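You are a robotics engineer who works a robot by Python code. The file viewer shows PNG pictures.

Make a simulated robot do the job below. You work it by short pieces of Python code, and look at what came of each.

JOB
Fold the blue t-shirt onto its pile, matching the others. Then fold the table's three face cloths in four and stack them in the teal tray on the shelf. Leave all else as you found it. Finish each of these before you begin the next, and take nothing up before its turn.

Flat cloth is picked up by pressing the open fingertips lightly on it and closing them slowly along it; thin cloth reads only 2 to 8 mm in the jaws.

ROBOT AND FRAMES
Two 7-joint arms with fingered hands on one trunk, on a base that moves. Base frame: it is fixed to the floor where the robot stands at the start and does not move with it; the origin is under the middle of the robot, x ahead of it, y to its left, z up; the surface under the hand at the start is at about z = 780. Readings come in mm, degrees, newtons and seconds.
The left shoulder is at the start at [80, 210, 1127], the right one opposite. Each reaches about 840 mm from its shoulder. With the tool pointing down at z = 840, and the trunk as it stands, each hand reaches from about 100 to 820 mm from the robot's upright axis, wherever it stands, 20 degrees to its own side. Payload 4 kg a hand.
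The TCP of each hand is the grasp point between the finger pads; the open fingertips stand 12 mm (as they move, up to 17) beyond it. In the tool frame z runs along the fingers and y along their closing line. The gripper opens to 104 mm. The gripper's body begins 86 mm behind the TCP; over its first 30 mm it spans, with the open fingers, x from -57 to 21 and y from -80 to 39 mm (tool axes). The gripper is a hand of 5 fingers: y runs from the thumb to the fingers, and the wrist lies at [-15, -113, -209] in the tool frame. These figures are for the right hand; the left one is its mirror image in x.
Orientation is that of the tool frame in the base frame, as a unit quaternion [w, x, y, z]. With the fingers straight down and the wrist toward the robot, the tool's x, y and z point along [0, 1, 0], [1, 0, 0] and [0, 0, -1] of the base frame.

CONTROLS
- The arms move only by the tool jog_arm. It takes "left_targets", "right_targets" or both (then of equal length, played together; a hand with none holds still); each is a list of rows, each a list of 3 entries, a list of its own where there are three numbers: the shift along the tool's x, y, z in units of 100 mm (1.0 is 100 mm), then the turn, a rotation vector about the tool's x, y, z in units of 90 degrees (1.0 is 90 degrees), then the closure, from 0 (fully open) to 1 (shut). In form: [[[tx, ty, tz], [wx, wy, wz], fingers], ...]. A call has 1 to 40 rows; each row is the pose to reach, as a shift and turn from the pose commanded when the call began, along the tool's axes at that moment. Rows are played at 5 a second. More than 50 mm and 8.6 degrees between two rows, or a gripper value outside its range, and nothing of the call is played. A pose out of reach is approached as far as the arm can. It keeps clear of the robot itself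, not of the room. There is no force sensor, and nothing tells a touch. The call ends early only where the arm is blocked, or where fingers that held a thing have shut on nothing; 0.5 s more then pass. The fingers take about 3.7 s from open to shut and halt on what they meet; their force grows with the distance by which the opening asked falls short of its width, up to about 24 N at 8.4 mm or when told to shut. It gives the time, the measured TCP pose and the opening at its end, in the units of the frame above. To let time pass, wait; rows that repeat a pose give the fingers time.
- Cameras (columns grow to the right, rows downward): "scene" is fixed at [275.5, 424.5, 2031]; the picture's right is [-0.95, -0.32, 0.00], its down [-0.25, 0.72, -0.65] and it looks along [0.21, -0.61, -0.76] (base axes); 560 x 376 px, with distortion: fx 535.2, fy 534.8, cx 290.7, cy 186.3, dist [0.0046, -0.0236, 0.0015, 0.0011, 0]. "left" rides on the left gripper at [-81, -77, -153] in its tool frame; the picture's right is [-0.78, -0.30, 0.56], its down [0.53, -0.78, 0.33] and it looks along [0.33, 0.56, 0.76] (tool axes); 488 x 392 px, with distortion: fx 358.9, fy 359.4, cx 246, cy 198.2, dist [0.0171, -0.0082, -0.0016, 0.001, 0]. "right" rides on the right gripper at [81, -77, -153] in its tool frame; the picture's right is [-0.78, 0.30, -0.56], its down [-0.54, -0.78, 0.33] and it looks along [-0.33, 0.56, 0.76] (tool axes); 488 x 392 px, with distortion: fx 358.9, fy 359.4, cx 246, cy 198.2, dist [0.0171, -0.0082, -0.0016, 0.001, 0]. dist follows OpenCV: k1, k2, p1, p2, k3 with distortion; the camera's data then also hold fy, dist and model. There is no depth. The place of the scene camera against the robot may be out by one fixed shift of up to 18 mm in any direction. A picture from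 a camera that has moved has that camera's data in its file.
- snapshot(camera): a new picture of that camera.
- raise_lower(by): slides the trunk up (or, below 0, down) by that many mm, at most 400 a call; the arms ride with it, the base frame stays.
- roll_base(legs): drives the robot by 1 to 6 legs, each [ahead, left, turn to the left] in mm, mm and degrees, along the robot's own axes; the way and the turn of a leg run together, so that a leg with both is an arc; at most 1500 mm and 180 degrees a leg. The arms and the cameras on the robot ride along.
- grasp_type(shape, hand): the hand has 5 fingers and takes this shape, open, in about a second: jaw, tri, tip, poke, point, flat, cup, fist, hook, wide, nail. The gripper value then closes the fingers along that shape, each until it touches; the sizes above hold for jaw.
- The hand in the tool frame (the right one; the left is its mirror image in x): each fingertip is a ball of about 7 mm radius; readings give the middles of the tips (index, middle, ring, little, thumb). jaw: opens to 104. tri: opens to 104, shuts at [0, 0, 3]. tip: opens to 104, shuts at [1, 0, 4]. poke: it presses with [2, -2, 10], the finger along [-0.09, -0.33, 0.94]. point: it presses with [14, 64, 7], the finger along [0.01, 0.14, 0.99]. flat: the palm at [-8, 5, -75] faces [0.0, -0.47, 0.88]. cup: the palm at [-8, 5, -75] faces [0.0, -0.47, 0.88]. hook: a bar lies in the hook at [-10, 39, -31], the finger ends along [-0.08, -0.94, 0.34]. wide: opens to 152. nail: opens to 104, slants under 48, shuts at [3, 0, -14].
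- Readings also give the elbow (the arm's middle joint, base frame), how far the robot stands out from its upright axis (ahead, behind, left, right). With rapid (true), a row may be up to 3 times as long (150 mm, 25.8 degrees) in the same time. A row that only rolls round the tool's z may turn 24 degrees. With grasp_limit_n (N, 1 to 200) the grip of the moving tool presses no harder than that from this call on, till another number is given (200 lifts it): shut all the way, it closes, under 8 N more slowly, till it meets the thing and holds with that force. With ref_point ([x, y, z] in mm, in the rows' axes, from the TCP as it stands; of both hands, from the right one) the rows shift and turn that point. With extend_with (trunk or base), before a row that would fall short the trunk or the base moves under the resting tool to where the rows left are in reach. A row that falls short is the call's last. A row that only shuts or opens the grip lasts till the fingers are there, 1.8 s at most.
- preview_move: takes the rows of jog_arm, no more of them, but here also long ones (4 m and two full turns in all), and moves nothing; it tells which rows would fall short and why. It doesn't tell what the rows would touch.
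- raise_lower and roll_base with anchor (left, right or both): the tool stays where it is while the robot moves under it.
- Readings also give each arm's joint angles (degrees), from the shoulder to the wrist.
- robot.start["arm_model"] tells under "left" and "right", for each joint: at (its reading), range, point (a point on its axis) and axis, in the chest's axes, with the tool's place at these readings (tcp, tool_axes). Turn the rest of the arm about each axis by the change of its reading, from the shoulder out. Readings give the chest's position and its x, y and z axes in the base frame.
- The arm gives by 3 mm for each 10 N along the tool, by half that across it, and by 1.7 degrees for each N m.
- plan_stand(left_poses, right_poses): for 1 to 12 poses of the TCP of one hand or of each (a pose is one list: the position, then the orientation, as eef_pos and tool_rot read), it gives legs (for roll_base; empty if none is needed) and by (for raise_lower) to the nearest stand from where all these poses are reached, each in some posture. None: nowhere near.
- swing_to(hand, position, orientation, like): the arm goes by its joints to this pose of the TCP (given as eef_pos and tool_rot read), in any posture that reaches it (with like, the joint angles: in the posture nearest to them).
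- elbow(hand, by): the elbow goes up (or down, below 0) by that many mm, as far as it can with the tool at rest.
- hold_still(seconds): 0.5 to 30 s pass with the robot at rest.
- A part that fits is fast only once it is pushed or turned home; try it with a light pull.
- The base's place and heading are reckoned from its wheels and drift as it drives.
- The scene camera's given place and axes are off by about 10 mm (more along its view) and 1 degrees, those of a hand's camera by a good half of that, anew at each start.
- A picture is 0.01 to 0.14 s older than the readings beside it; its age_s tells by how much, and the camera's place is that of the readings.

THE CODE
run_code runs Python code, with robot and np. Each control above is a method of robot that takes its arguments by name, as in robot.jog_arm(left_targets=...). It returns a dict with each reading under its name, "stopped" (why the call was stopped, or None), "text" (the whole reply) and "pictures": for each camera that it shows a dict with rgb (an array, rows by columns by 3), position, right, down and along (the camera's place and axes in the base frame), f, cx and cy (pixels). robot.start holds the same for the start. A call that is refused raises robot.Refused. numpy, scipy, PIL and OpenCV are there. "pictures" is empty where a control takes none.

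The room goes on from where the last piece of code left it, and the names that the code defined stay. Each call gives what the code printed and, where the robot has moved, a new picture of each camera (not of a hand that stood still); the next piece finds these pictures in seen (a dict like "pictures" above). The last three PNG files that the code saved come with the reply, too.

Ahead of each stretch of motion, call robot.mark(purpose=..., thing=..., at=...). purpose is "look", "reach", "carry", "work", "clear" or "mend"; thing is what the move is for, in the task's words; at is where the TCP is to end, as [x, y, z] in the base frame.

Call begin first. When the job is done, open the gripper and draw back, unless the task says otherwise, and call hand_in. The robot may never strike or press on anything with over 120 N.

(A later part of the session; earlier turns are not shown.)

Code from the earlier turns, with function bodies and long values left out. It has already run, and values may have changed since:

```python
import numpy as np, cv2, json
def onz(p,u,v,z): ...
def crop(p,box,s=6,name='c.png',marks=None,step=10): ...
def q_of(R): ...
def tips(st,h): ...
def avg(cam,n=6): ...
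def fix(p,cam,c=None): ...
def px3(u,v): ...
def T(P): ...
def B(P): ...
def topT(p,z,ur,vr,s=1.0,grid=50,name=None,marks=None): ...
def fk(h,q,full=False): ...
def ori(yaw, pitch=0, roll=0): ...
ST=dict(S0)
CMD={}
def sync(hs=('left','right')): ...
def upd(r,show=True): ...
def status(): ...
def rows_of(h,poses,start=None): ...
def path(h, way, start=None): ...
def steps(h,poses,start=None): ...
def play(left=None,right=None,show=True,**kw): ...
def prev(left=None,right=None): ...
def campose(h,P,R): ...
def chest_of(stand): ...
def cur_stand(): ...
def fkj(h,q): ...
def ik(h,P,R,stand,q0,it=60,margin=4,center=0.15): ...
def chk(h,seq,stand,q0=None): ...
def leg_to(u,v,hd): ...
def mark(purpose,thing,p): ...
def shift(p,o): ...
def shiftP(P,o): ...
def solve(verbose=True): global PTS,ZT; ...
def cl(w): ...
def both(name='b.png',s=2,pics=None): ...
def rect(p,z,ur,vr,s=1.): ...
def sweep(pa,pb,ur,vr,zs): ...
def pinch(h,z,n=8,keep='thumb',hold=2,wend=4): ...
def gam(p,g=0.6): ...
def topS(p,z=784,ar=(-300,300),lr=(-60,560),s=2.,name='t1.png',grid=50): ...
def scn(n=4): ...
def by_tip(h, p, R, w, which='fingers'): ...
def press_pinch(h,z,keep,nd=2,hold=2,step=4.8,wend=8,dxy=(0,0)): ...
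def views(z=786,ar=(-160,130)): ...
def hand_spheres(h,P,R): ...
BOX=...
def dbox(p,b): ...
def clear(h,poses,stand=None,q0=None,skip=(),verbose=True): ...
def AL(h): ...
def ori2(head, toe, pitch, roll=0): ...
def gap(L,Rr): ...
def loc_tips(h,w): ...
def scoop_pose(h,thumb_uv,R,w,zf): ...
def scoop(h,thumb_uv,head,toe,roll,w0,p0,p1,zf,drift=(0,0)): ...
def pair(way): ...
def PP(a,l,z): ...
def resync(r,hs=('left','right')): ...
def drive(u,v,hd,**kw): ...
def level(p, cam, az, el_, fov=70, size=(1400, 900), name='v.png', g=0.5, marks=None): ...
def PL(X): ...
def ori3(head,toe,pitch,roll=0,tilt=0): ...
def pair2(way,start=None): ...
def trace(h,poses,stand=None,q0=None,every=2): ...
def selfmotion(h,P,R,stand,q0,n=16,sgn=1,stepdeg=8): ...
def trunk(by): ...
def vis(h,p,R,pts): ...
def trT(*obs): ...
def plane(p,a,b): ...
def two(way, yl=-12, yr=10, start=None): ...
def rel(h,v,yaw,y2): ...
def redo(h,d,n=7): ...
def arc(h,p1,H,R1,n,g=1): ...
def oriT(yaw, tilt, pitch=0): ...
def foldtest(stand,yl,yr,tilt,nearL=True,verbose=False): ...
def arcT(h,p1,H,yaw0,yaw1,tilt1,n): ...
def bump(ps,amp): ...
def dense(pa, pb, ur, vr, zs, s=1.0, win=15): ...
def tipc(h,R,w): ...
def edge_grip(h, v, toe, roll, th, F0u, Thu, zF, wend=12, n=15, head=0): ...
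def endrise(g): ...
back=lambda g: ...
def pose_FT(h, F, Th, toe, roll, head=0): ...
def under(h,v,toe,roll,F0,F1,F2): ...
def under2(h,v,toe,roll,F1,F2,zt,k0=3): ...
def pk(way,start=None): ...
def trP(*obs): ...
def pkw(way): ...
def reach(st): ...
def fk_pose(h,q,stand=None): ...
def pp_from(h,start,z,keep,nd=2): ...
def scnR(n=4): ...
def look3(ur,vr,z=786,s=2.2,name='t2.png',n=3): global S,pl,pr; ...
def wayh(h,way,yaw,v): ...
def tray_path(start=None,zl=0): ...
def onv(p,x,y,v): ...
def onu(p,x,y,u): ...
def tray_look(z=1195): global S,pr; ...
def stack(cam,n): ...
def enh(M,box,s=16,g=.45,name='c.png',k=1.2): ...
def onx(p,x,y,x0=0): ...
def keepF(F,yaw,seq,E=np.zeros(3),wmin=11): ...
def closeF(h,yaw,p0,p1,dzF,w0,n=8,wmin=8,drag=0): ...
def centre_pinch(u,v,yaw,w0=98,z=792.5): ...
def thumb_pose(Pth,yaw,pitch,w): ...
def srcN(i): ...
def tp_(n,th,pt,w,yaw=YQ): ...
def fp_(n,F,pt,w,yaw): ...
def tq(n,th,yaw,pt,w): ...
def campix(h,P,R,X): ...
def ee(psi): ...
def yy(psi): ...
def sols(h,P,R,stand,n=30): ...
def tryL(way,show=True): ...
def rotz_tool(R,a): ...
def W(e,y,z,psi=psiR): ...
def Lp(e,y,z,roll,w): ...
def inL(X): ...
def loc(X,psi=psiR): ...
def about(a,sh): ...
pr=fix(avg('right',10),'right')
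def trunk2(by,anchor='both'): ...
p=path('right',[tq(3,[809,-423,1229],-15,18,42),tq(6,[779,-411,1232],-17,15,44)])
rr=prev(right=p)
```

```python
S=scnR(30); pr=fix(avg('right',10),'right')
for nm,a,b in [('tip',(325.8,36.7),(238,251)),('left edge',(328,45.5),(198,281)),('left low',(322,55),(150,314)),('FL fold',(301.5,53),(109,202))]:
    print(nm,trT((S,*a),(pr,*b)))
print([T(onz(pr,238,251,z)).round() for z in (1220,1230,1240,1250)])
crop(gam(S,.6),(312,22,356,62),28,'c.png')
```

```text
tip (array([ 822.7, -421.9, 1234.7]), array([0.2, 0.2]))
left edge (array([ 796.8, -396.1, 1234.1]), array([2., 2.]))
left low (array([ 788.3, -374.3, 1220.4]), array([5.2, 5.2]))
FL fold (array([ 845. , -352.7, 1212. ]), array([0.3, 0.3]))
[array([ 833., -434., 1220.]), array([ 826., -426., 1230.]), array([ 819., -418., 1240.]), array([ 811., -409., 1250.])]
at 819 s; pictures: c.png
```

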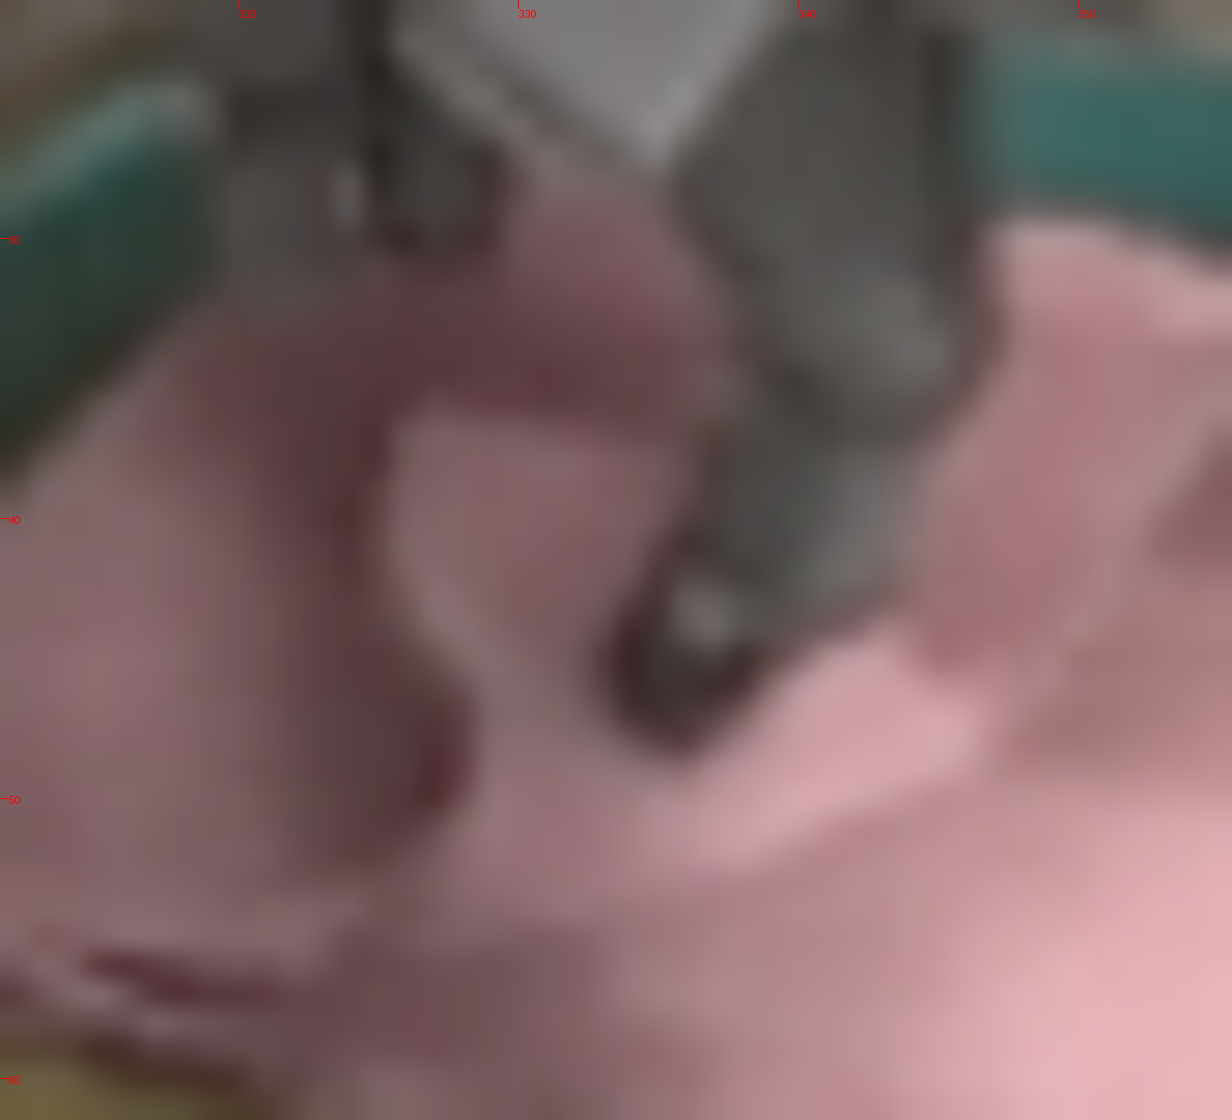

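```python
def safe(h,poses,lim=12,stand=None,skip=0):
    stand=stand or cur_stand(); q=np.array(ST[h+'_joint angles']); best=(1e9,)
    for i,(P,R,g) in enumerate(poses):
        q,e,pts=ik(h,P,R,stand,q,it=20)
        if i<skip: continue
        sp=hand_spheres(h,P,R)+([(pts[3]+(pts[5]-pts[3])*t,45) for t in (0.25,.5,.75)]+[(pts[3],55)] if e<5 else [])
        for n,b in BOX.items():
            d,j=min((dbox(p_,b)-r_,j) for j,(p_,r_) in enumerate(sp)); best=min(best,(round(float(d)),n,i,j))
    print(h,'least clearance',best); return best[0]>=lim
p=path('right',[tq(4,[762,-406,1232],-17,20,60),tq(4,[740,-399,1231],-17,23,78)])
print(steps('right',p))
ok=safe('right',p,skip=2); safe('right',p[:2])
rr=prev(right=p)
if ok and 'every row' in rr['text']:
    play(right=p); tray_look(1230); S=scnR(16)
    crop(gam(S,.6),(285,0,395,90),13,'c.png'); crop(gam(pr,.55),(40,130,380,392),5,'d.png',step=20)
    print(T(tips(ST,'right')).round(1))
```

```text
(np.float64(5.4), np.float64(1.3))
right least clearance (13, 'upper', 2, 9)
right least clearance (8, 'upper', 0, 9)
every row is in reach
right fingertips at the last pose, as now bent (base frame): [[588.0, -691.0, 1259.0], [578.0, -705.0, 1260.0], [567.0, -717.0, 1264.0], [555.0, -727.0, 1276.0], [543.0, -662.0, 1238.0]]
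t 821.3 stopped None base [  49. -307.] -0.4 chest z 1303.3
  left [ 530.4 -231.3  999.6] err [ 0.5  3.8 -0.1] 0.6 w 9.8 tip z [ 987.6  988.5  992.2 1004.3  992.6] elbow [ 354.   61. 1183.]
  right [ 779.6 -411.8 1251.7] err [ 0.1 -0.7  0.4] 0.3 w 75.8 tip z [1258.9 1258.5 1262.4 1275.6 1224.9] elbow [ 419. -587. 1288.]
[[ 823.3 -417.9 1265.9]
 [ 819.1 -435.4 1265.5]
 [ 811.9 -451.2 1269.4]
 [ 803.1 -464.  1282.6]
 [ 740.8 -399.3 1231.9]]
at 821 s; pictures: scene, right, t2.png, c.png, d.png
```

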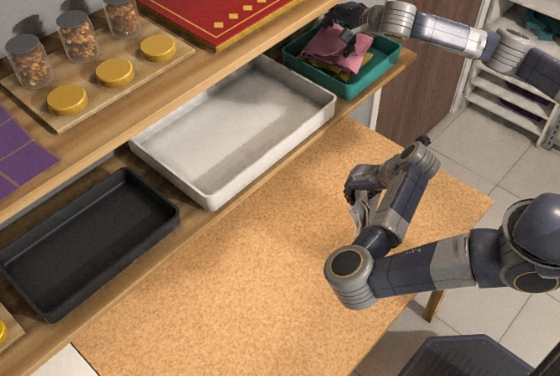

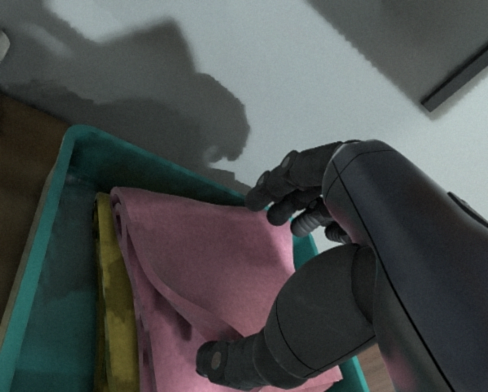

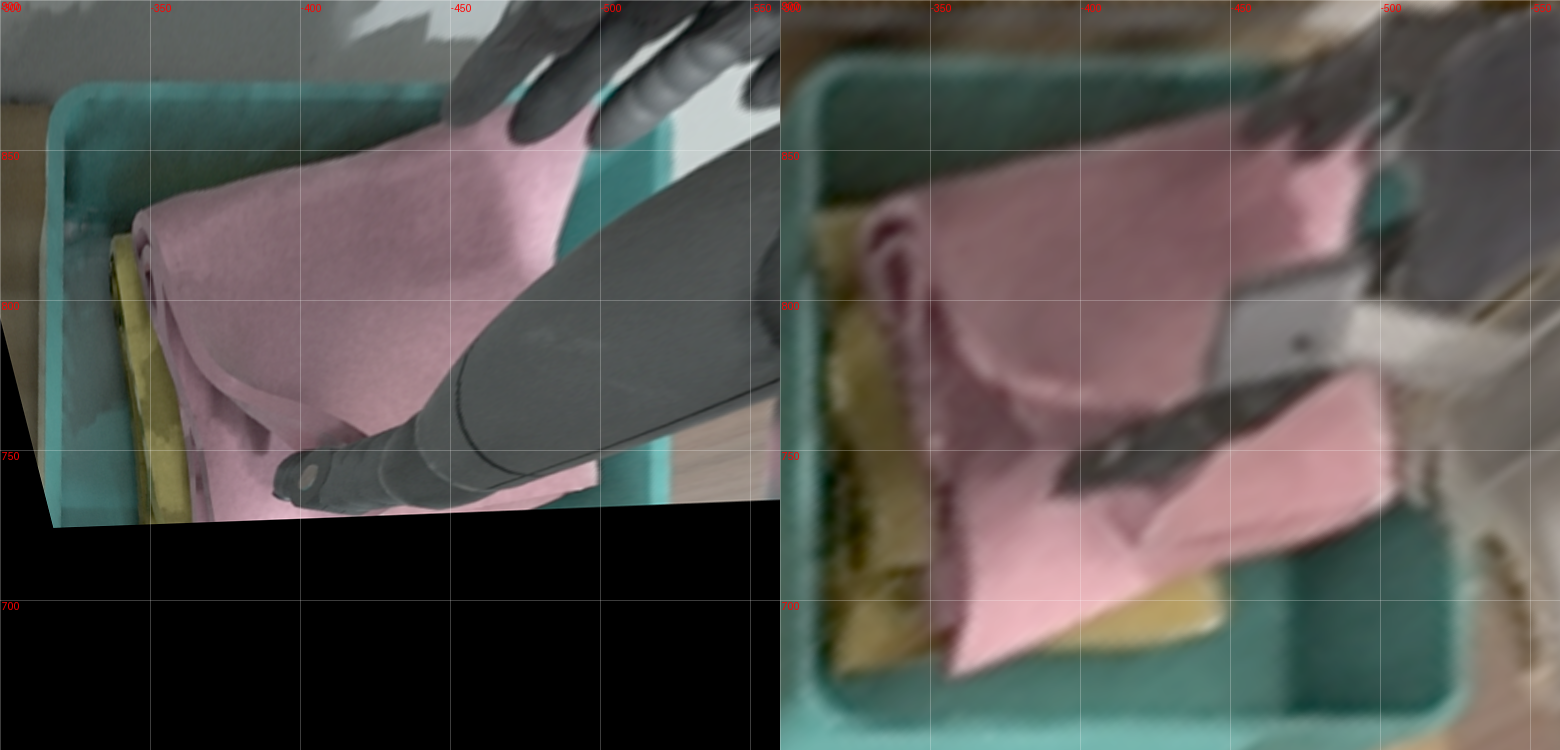

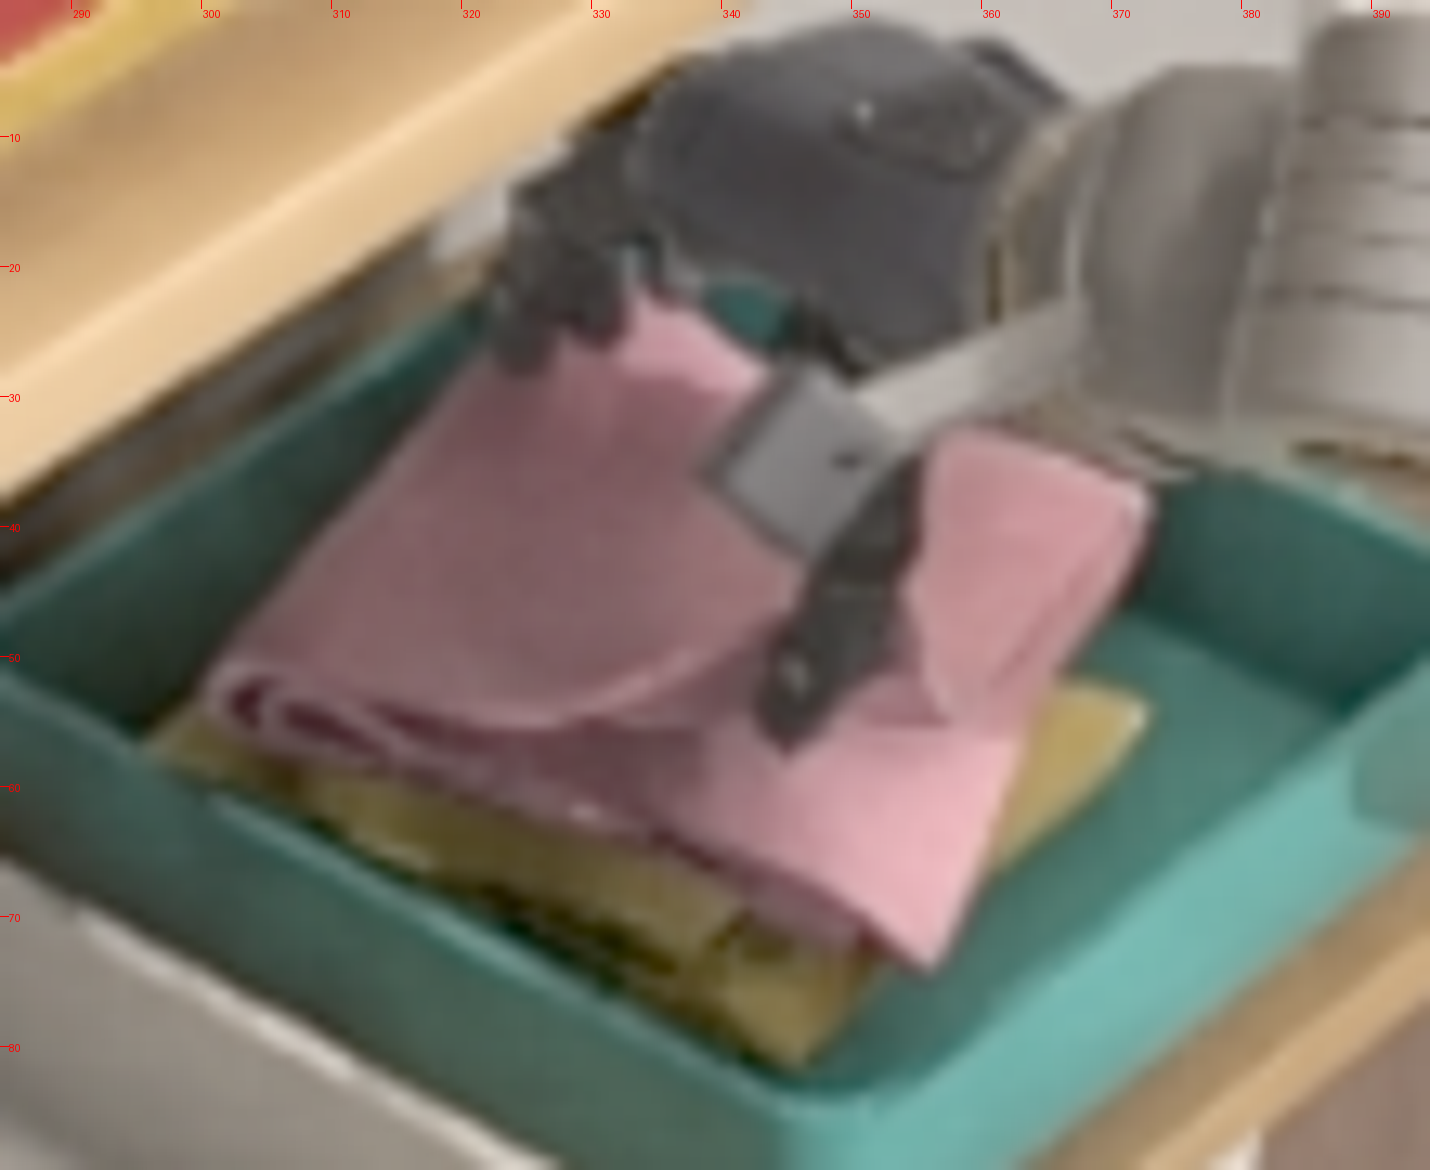

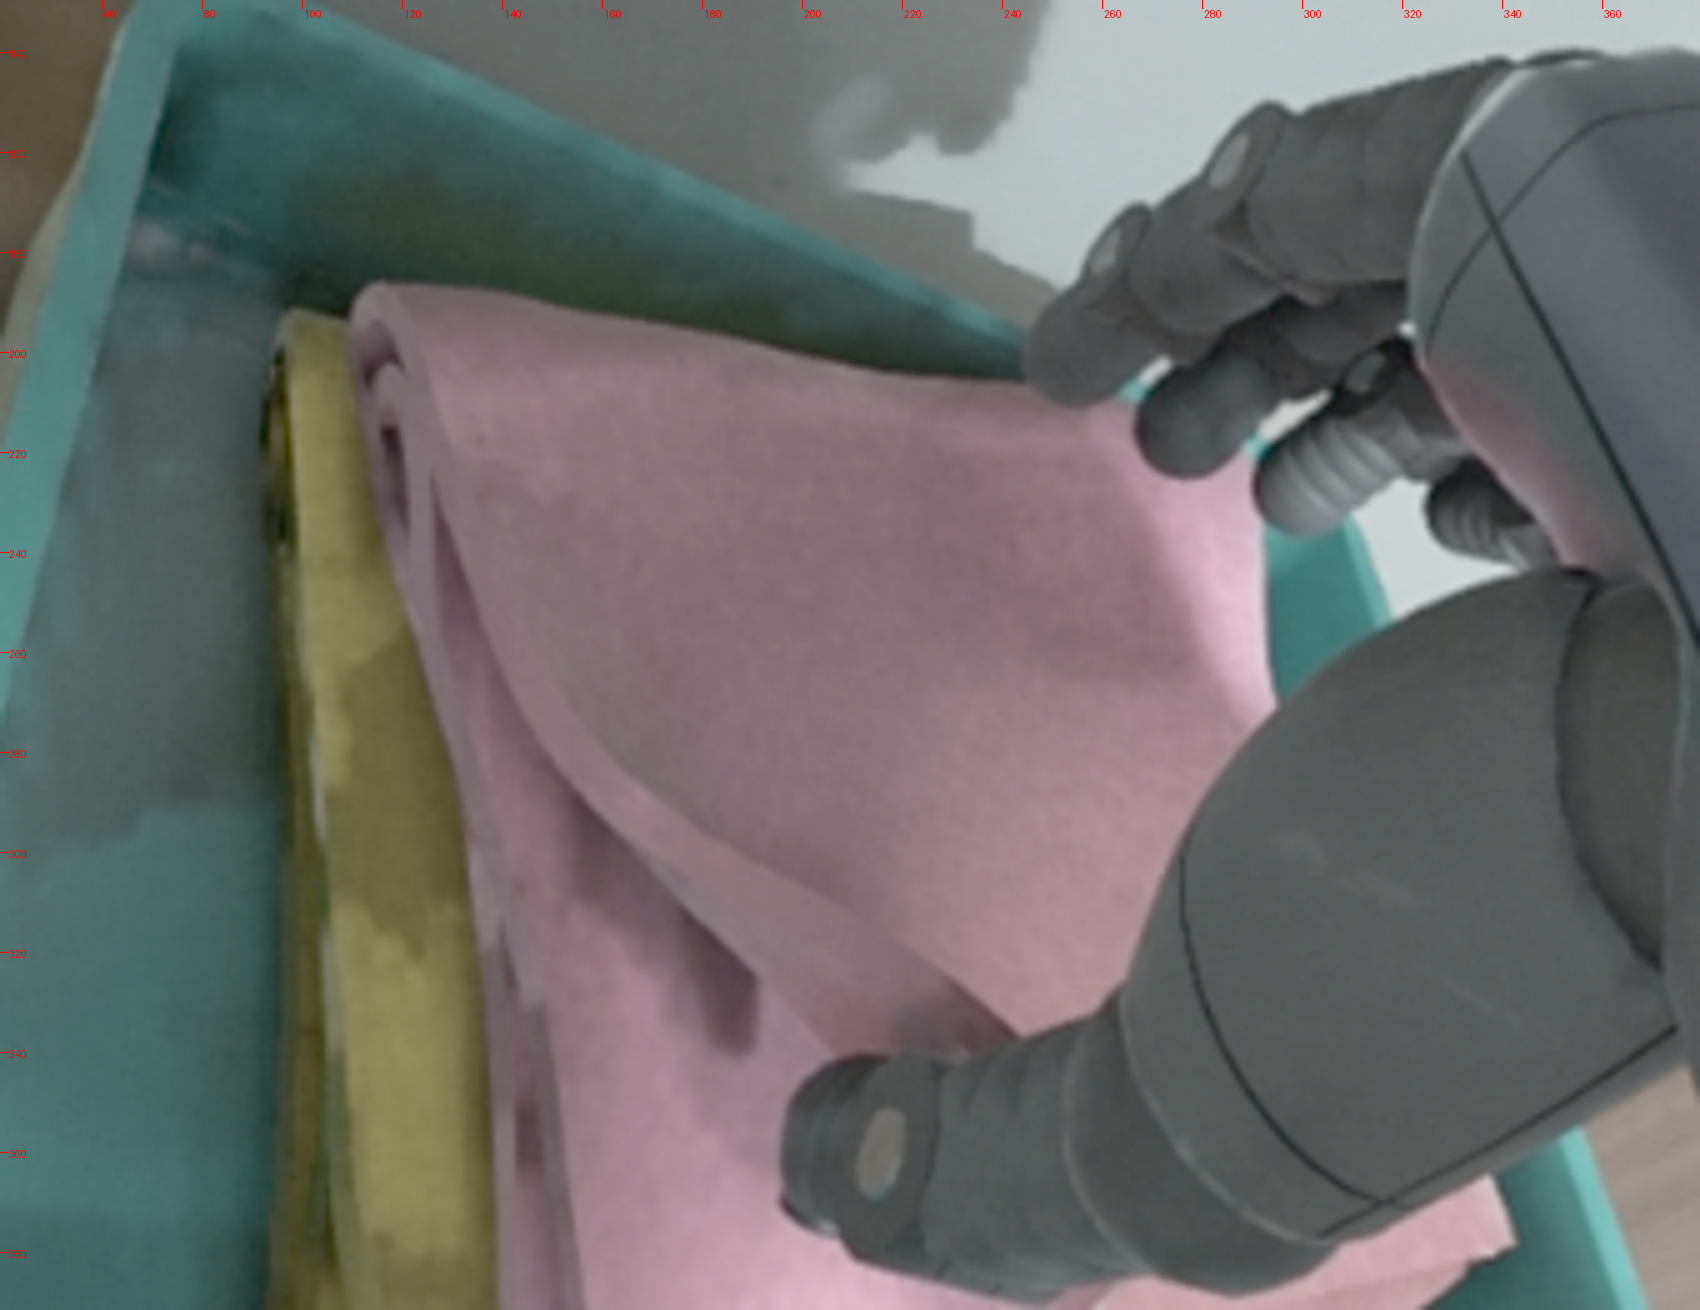

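```python
p=path('right',[tq(4,[722,-366,1240],-17,24,78),(4,[735,-395,1290],ori(-10,27),cl(70)),(4,[700,-432,1315],ori(-3,29),cl(60))])
print(steps('right',p))
ok=safe('right',p); print(gap([(*CMD['left'],1)],p))
rr=prev(right=p)
if ok and 'every row' in rr['text']:
    mark('clear','pink face cloth',[700,-432,1315])
    play(right=p); tray_look(1215); S=scnR(20)
    crop(gam(S,.6),(285,0,395,90),13,'c.png'); crop(gam(pr,.55),(0,110,340,392),5,'d.png',step=20)
```

```text
(np.float64(18.8), np.float64(1.9))
right least clearance (30, 'upper', 0, 9)
(158, 3, 9, 9)
every row is in reach
right fingertips at the last pose, as now bent (base frame): [[522.0, -680.0, 1334.0], [515.0, -695.0, 1335.0], [506.0, -710.0, 1338.0], [494.0, -721.0, 1351.0], [447.0, -650.0, 1291.0]]
t 824.2 stopped None base [  49. -307.] -0.4 chest z 1303.0
  left [ 530.9 -231.8  999.3] err [ 1.1  3.4 -0.4] 0.6 w 9.8 tip z [ 987.3  988.2  991.9 1004.   992.3] elbow [ 354.   61. 1183.]
  right [ 700.3 -432.9 1315.7] err [ 0.3 -0.9  0.7] 0.3 w 59.4 tip z [1322.8 1322.6 1327.  1334.8 1288.5] elbow [ 388. -666. 1284.]
at 824 s; pictures: scene, right, t2.png, c.png, d.png
```

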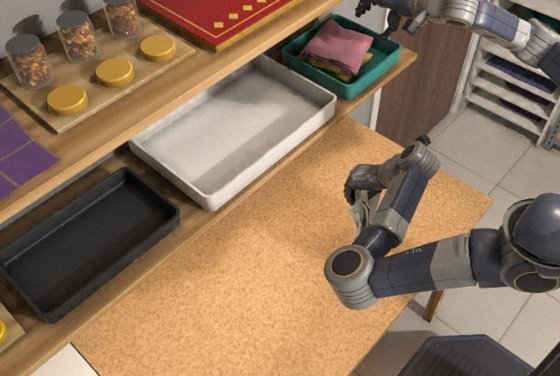

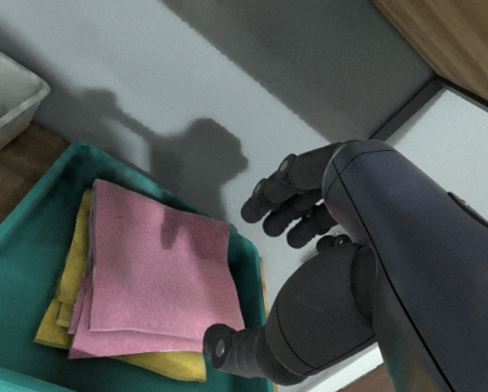

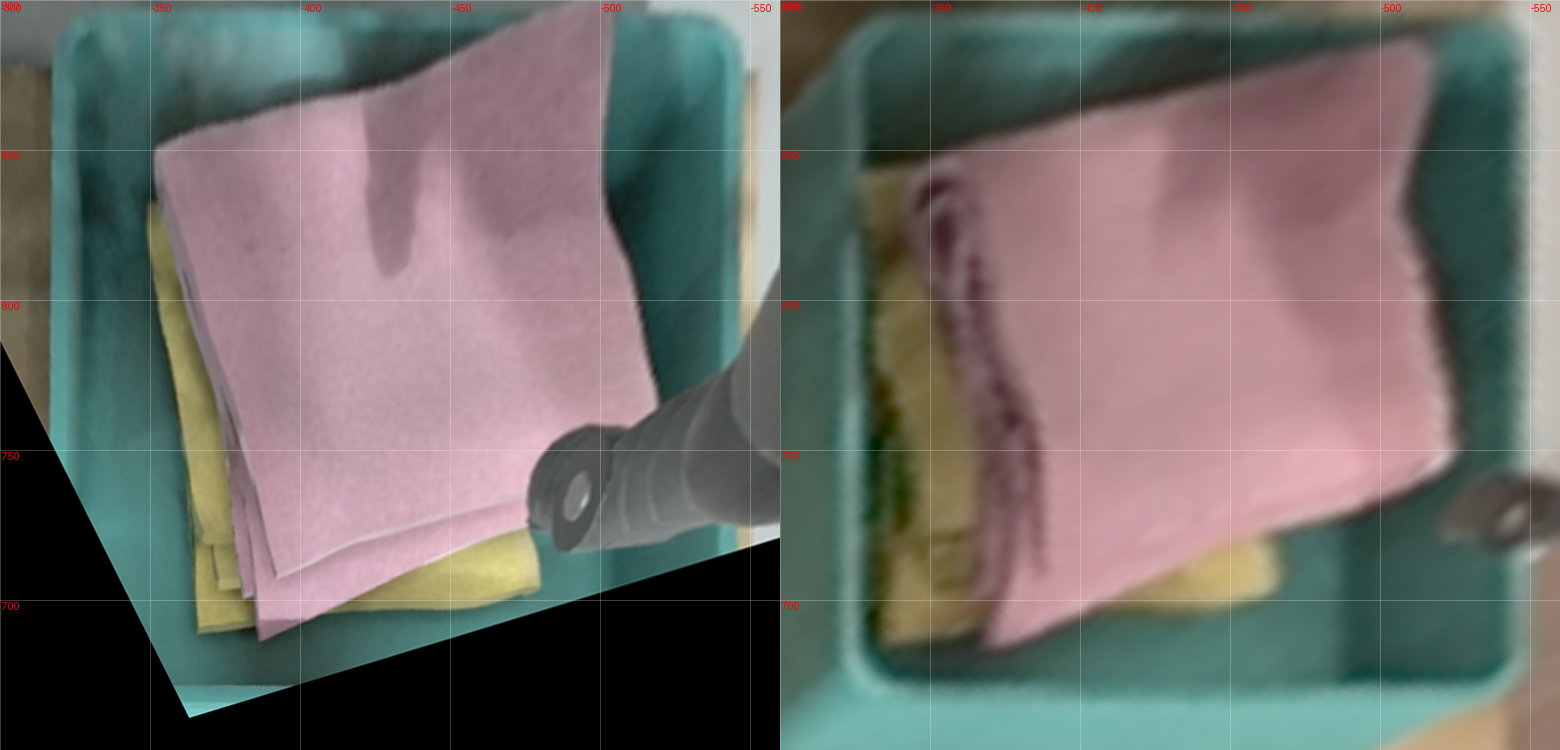

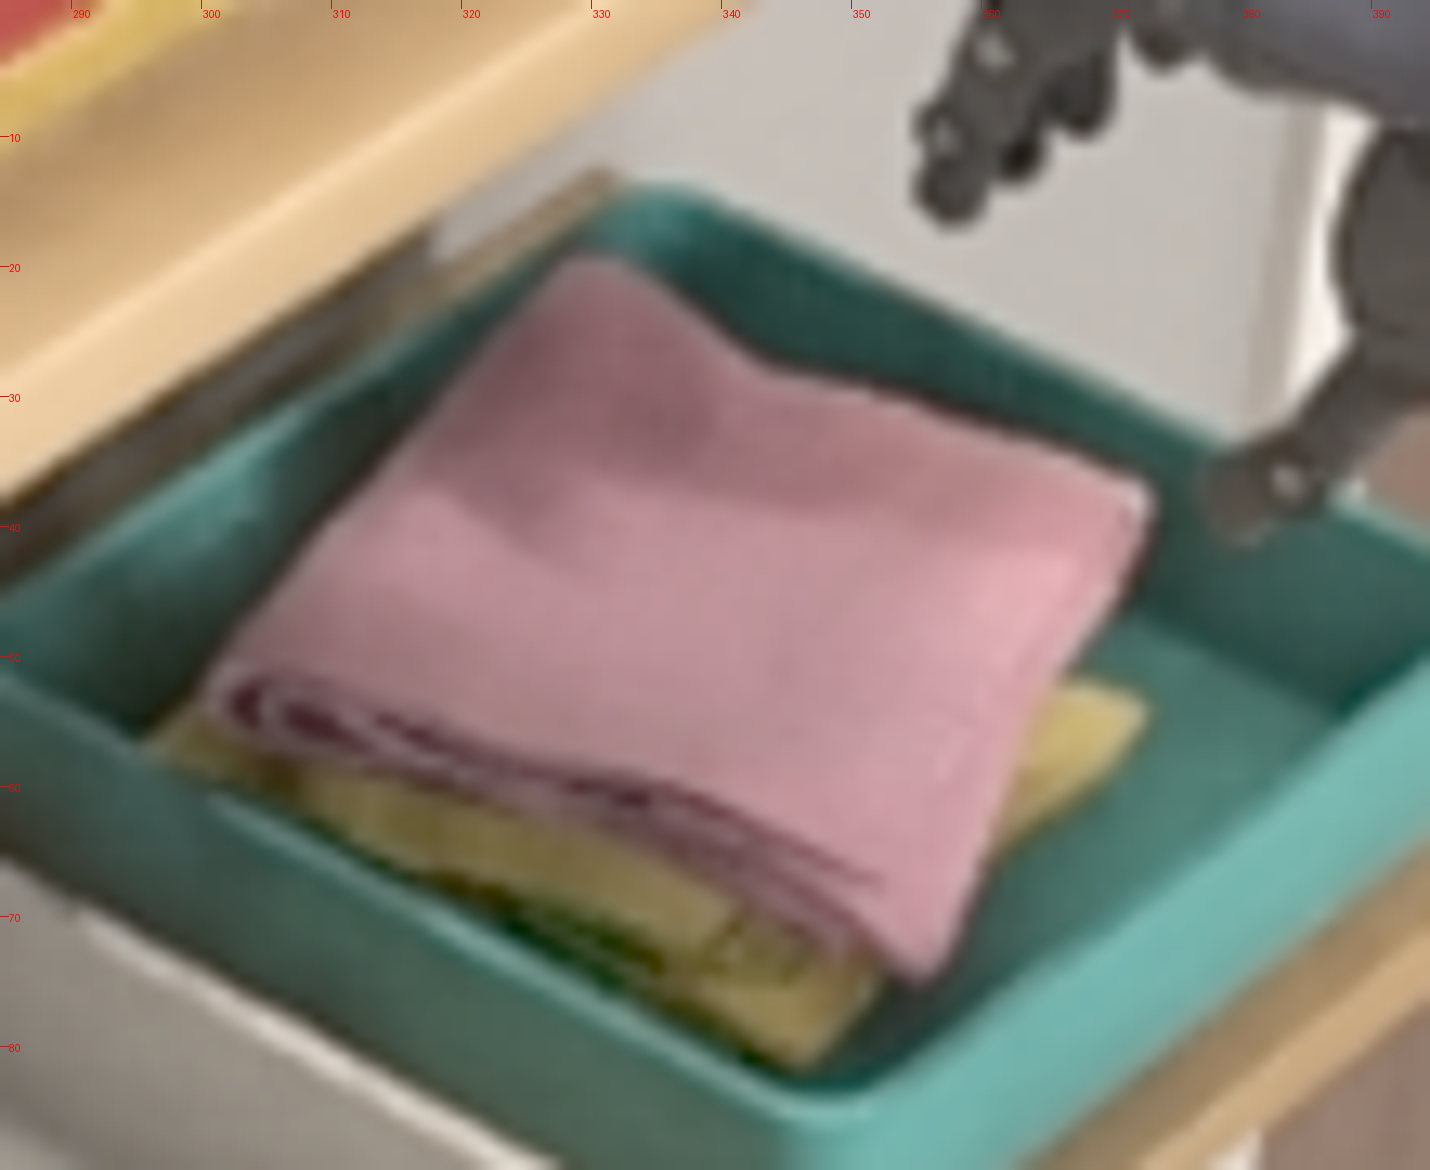

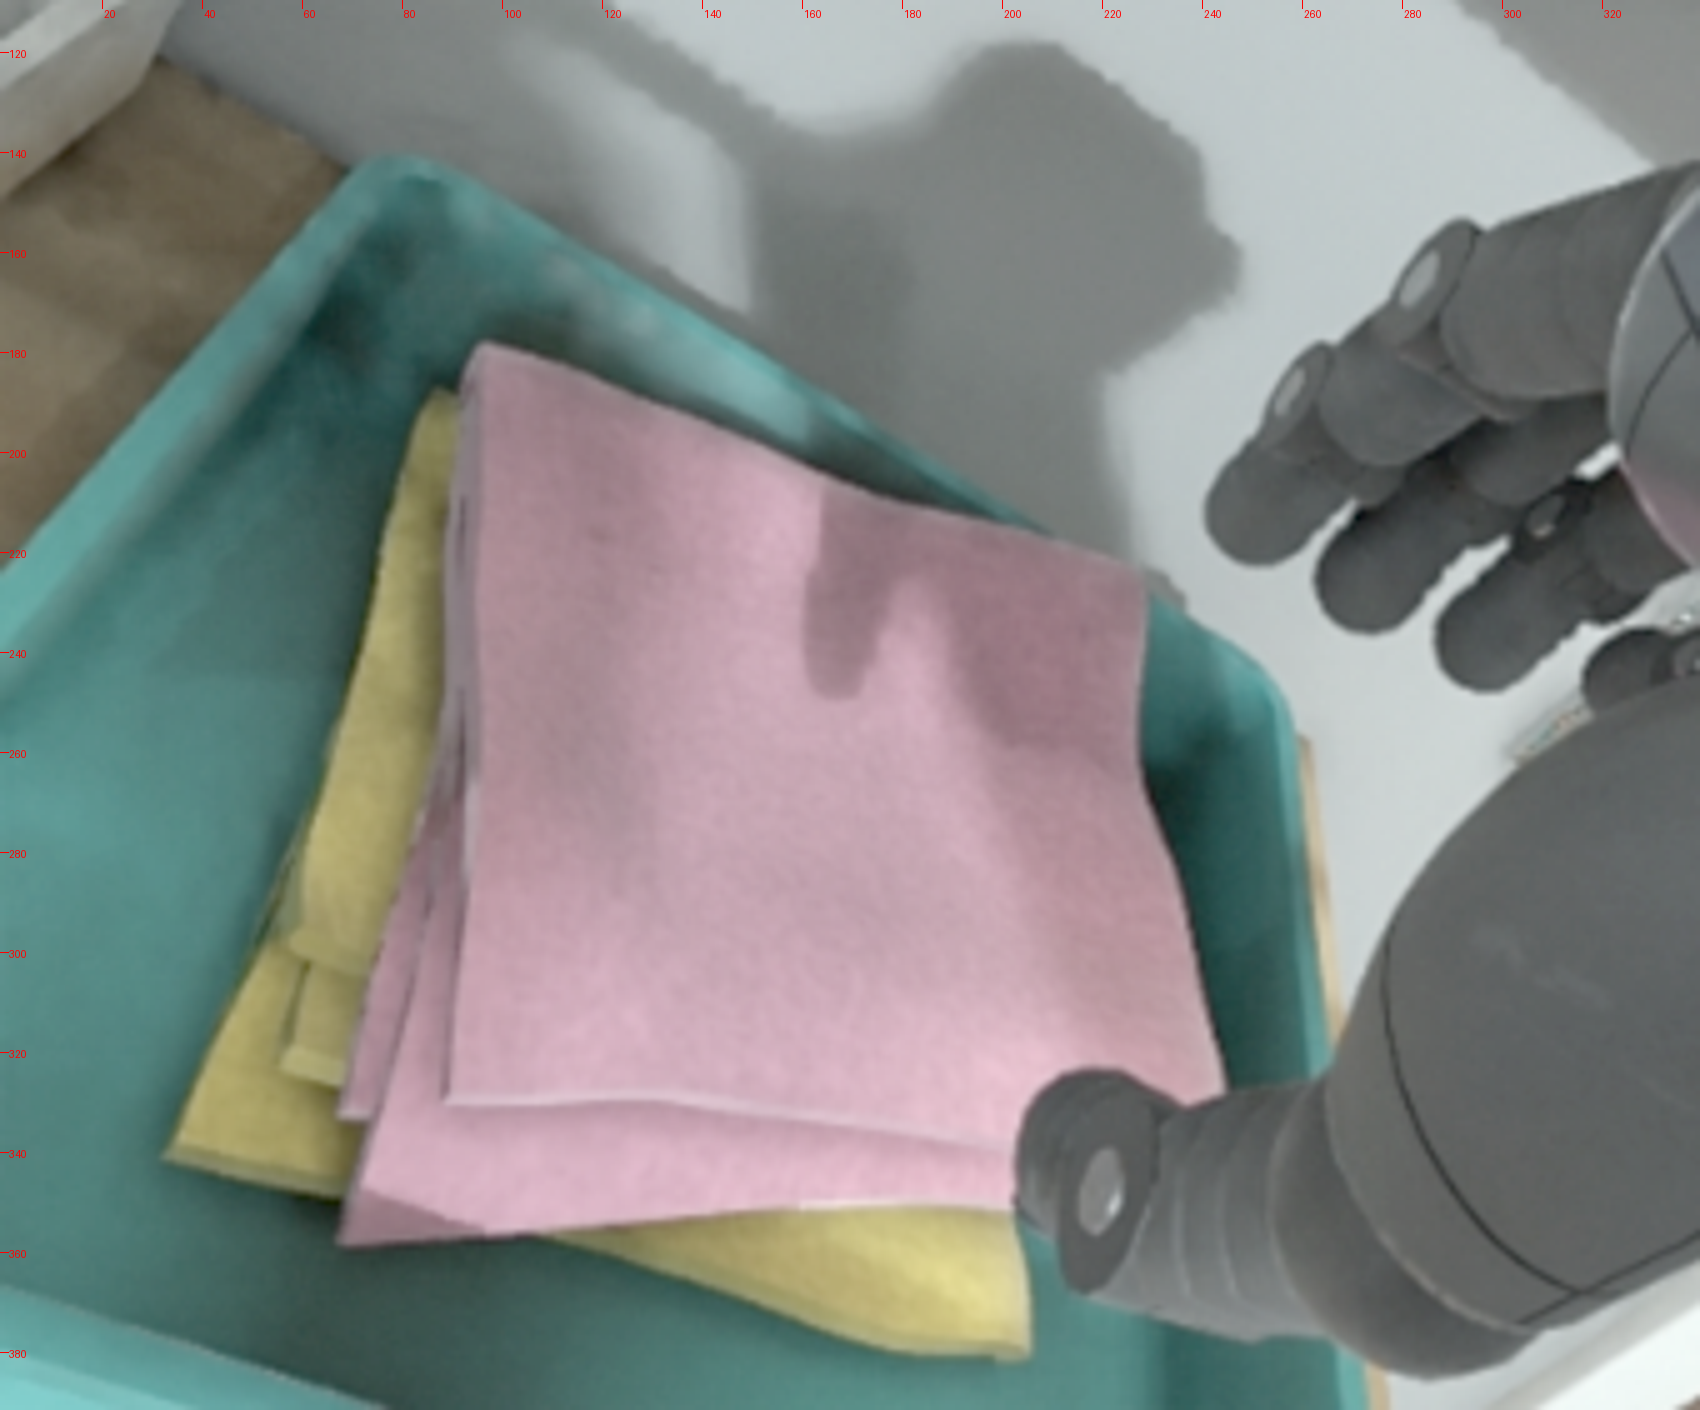

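```python
for nm,a,b in [('FL',(302,51.5),(96,179)),('FR',(331,19.5),(228,225)),('Rkink',(343,27.5),(227,262)),('NL top',(352.5,67.3),(89,330)),('NL ply2',(355.5,74.5),(68,358)),('NL 3',(349.5,72),(68,333)),('yNL',(346,81.5),(32,341)),('yNR',(372.5,54),(205,381))]:
    print(nm,trT((S,*a),(pr,*b)))
print('NR',[T(onz(S,372.5,37.5,z)).round() for z in (1215,1225)])
pl=fix(avg('left',10),'left')
crop(gam(pl,.7),(110,130,440,392),5,'d.png',step=20); crop(gam(S,.8),(325,150,405,250),12,'c.png')
print(ST['left_fingertips'])
```

```text
FL (array([ 842.4, -351.6, 1218.9]), array([0.6, 0.6]))
FR (array([ 854.9, -481.2, 1242.3]), array([0.3, 0.3]))
Rkink (array([ 822.5, -492.9, 1225.8]), array([0.8, 0.8]))
NL top (array([ 711.8, -393.6, 1209.9]), array([0.5, 0.5]))
NL ply2 (array([ 699.1, -391. , 1195.9]), array([0.4, 0.4]))
NL 3 (array([ 712.6, -384.6, 1199.7]), array([1.1, 1.1]))
yNL (array([ 711.2, -369.8, 1180.4]), array([0.3, 0.3]))
yNR (array([ 726.8, -501.6, 1183.1]), array([0.6, 0.6]))
NR [array([ 747., -522., 1215.]), array([ 739., -510., 1225.])]
[[-7.8, 15.4, 5.1], [10.6, 13.0, 4.1], [28.2, 8.8, 0.3], [41.7, 9.4, -11.9], [-5.3, -5.9, 0.0]]
at 824 s; pictures: d.png, c.png
```

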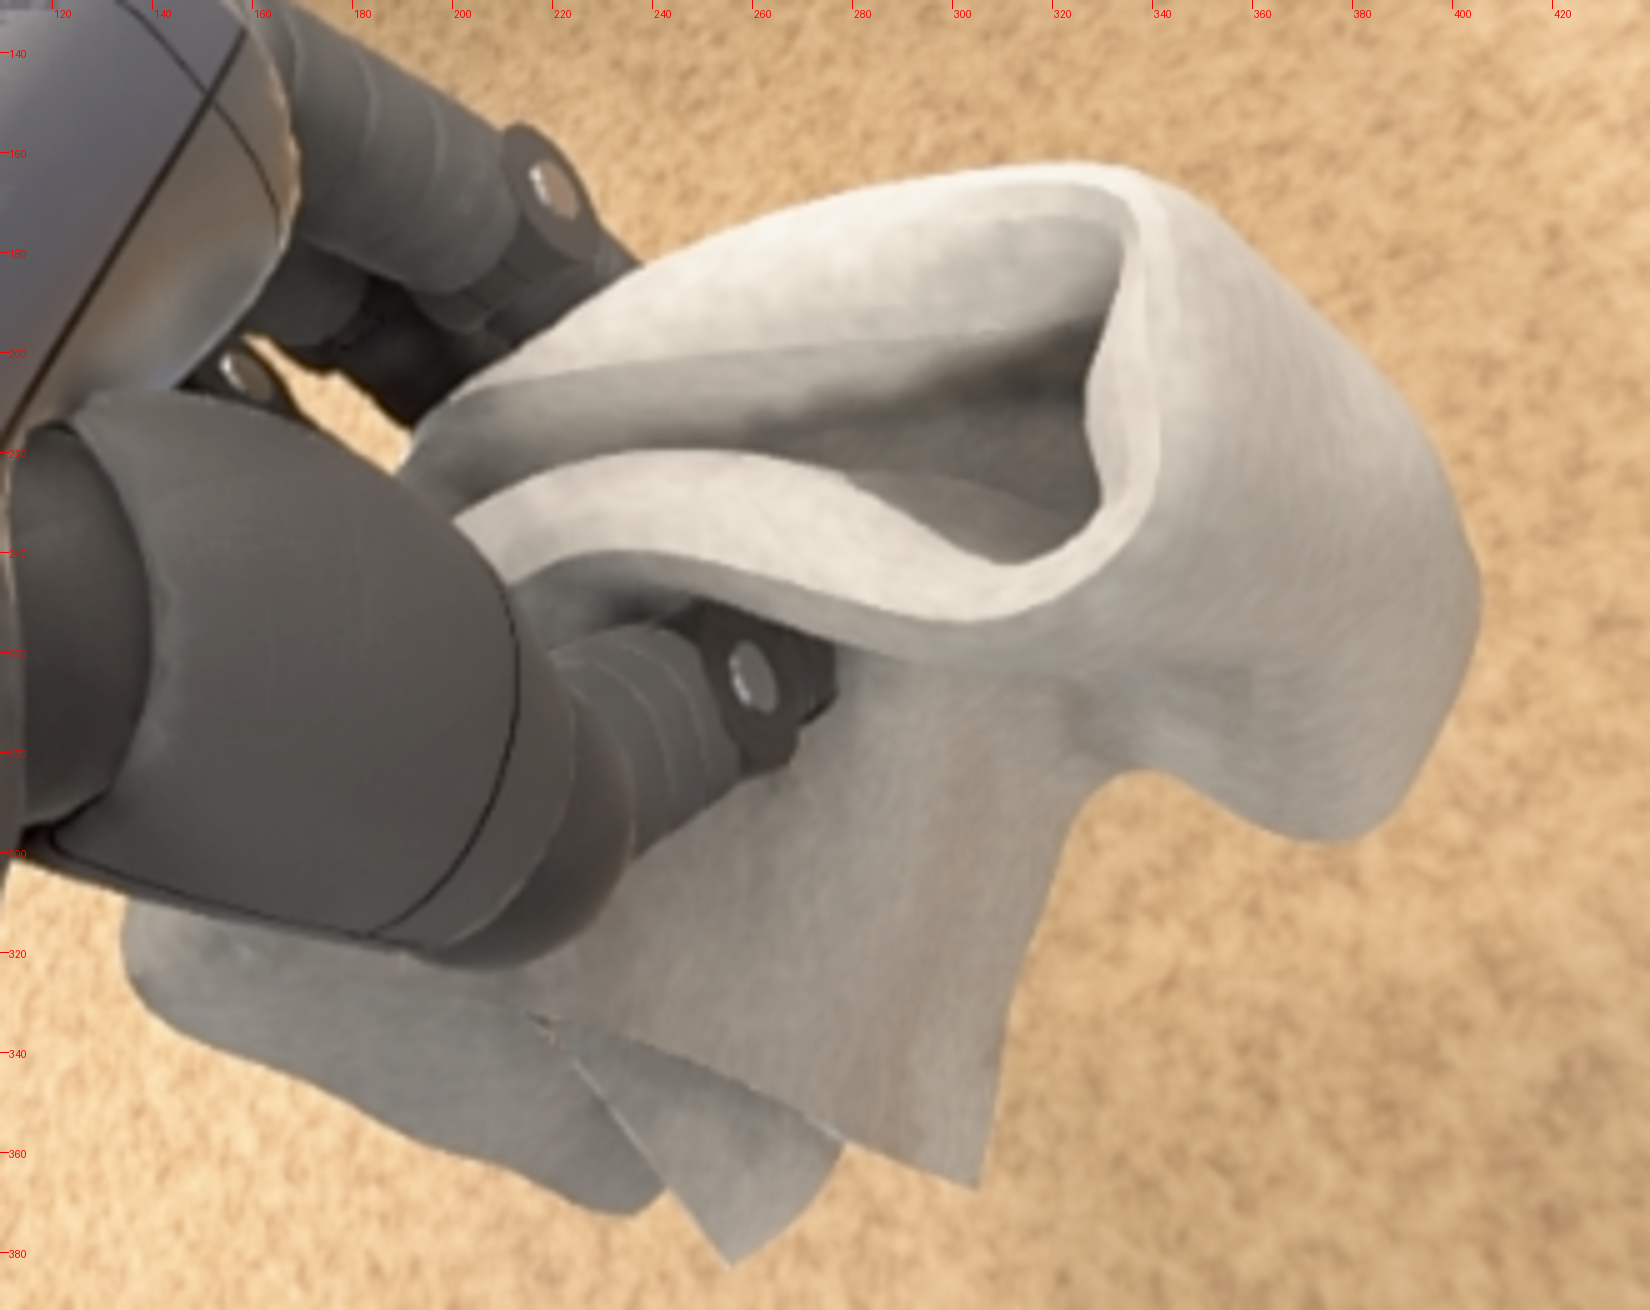

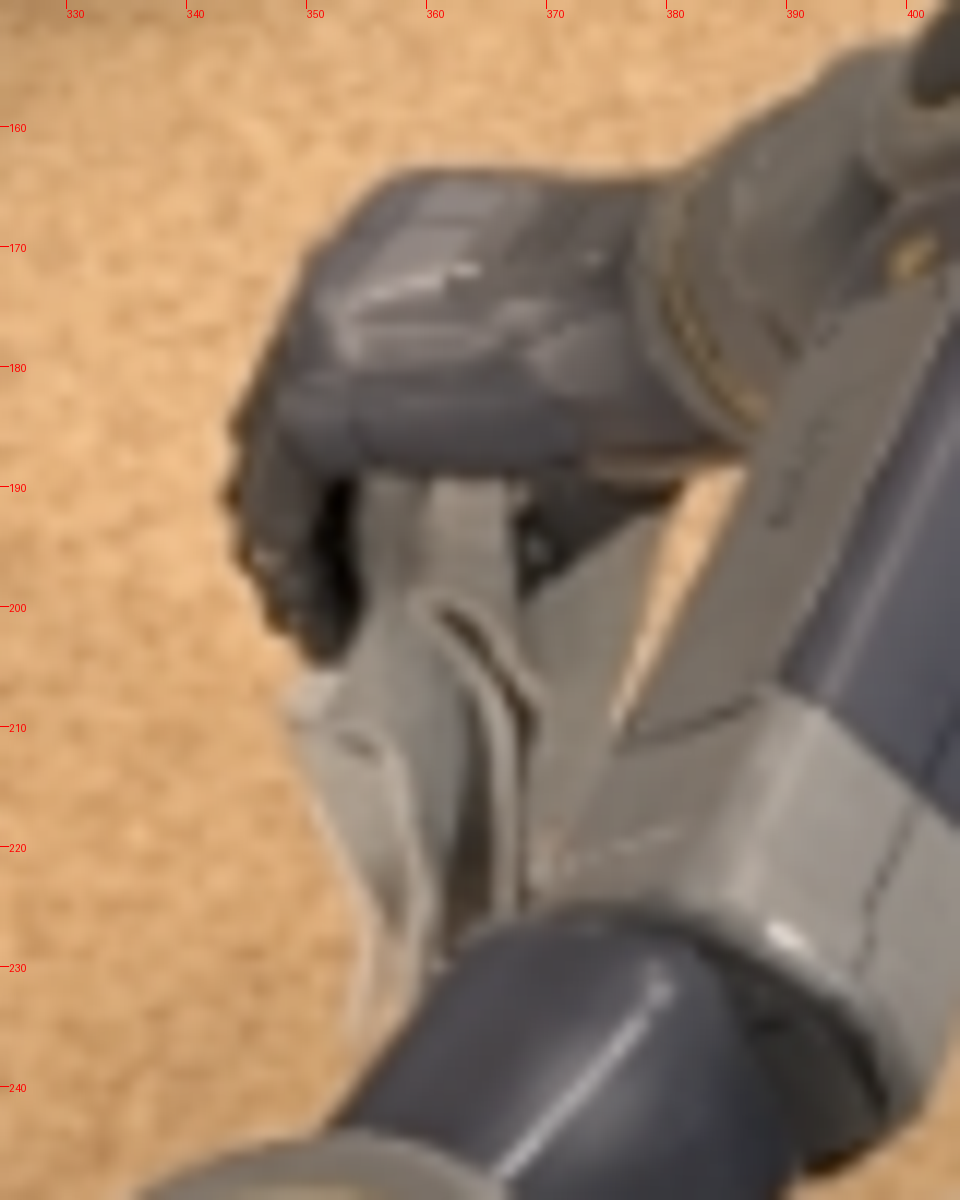

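```python
PLw=T(ST['left_eef_pos'])
for pos,yw,pt in [((470,-480,935),55,30),((470,-480,935),65,35),((440,-460,920),50,40),((450,-450,920),45,30)]:
    Pc,Rc=B(pos),ori(yw,pt)
    print(pos,yw,pt,[campix('right',Pc,Rc,PLw+d) for d in ([0,70,25],[0,-70,25],[0,70,-115],[0,-70,-115])])
p=path('right',[(4,[585,-465,1300],ori(3,27),cl(56)),(6,[490,-510,1130],ori(22,26),cl(54)),(7,[455,-470,925],ori(52,34),cl(52))])
print(steps('right',p)); ok=safe('right',p); print(gap([(*CMD['left'],1)],p))
rr=prev(right=p)
```

```text
(470, -480, 935) 55 30 [(195, -47), (262, 17), (125, 66), (167, 143)]
(470, -480, 935) 65 35 [(221, 12), (276, 57), (154, 109), (185, 173)]
(440, -460, 920) 50 40 [(184, -7), (265, 49), (113, 99), (174, 172)]
(450, -450, 920) 45 30 [(188, -77), (281, 6), (111, 52), (177, 142)]
(np.float64(40.2), np.float64(4.4))
right least clearance (32, 'upper', 0, 6)
(112, 11, 10, 2)
every row is in reach
right fingertips at the last pose, as now bent (base frame): [[266.0, -587.0, 943.0], [275.0, -602.0, 943.0], [281.0, -617.0, 947.0], [282.0, -633.0, 955.0], [215.0, -623.0, 903.0]]
at 824 s; pictures: scene
```

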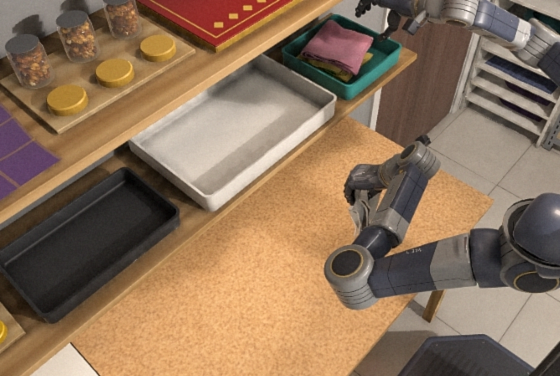

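```python
pos,yw,pt=(462,-445,965),55,38
print([campix('right',B(pos),ori(yw,pt),PLw+d) for d in ([0,70,25],[0,-70,25],[0,70,-115],[0,-70,-115])])
p=path('right',[(4,[585,-465,1300],ori(3,27),cl(56)),(6,[490,-505,1135],ori(24,28),cl(54)),(6,pos,ori(yw,pt),cl(52))])
print(steps('right',p)); ok=safe('right',p); g_=gap([(*CMD['left'],1)],p); print(g_)
rr=prev(right=p)
if ok and g_[0]>30 and 'every row' in rr['text']:
    mark('clear','pink face cloth',pos)
    play(right=p)
    pl=fix(avg('left',8),'left'); pr=fix(avg('right',8),'right'); S=scnR(12)
    crop(gam(pr,.8),(60,10,340,270),6,'e.png',step=20)
```

```text
[(176, 31), (247, 94), (107, 134), (154, 214)]
(np.float64(40.2), np.float64(5.4))
right least clearance (32, 'upper', 0, 6)
(94, 12, 10, 2)
every row is in reach
right fingertips at the last pose, as now bent (base frame): [[280.0, -566.0, 986.0], [289.0, -580.0, 986.0], [296.0, -595.0, 989.0], [297.0, -612.0, 997.0], [234.0, -603.0, 941.0]]
t 828.2 stopped None base [  49. -307.] -0.4 chest z 1302.8
  left [ 531.  -232.3  999.2] err [ 1.2  2.9 -0.5] 0.6 w 9.8 tip z [ 987.2  988.1  991.9 1004.   992.2] elbow [ 354.   61. 1183.]
  right [ 461.3 -445.6  966.2] err [-0.7 -0.6  1.2] 0.3 w 52.4 tip z [978.  976.8 979.6 991.4 935.2] elbow [  65. -733. 1100.]
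at 828 s; pictures: scene, right, e.png
```

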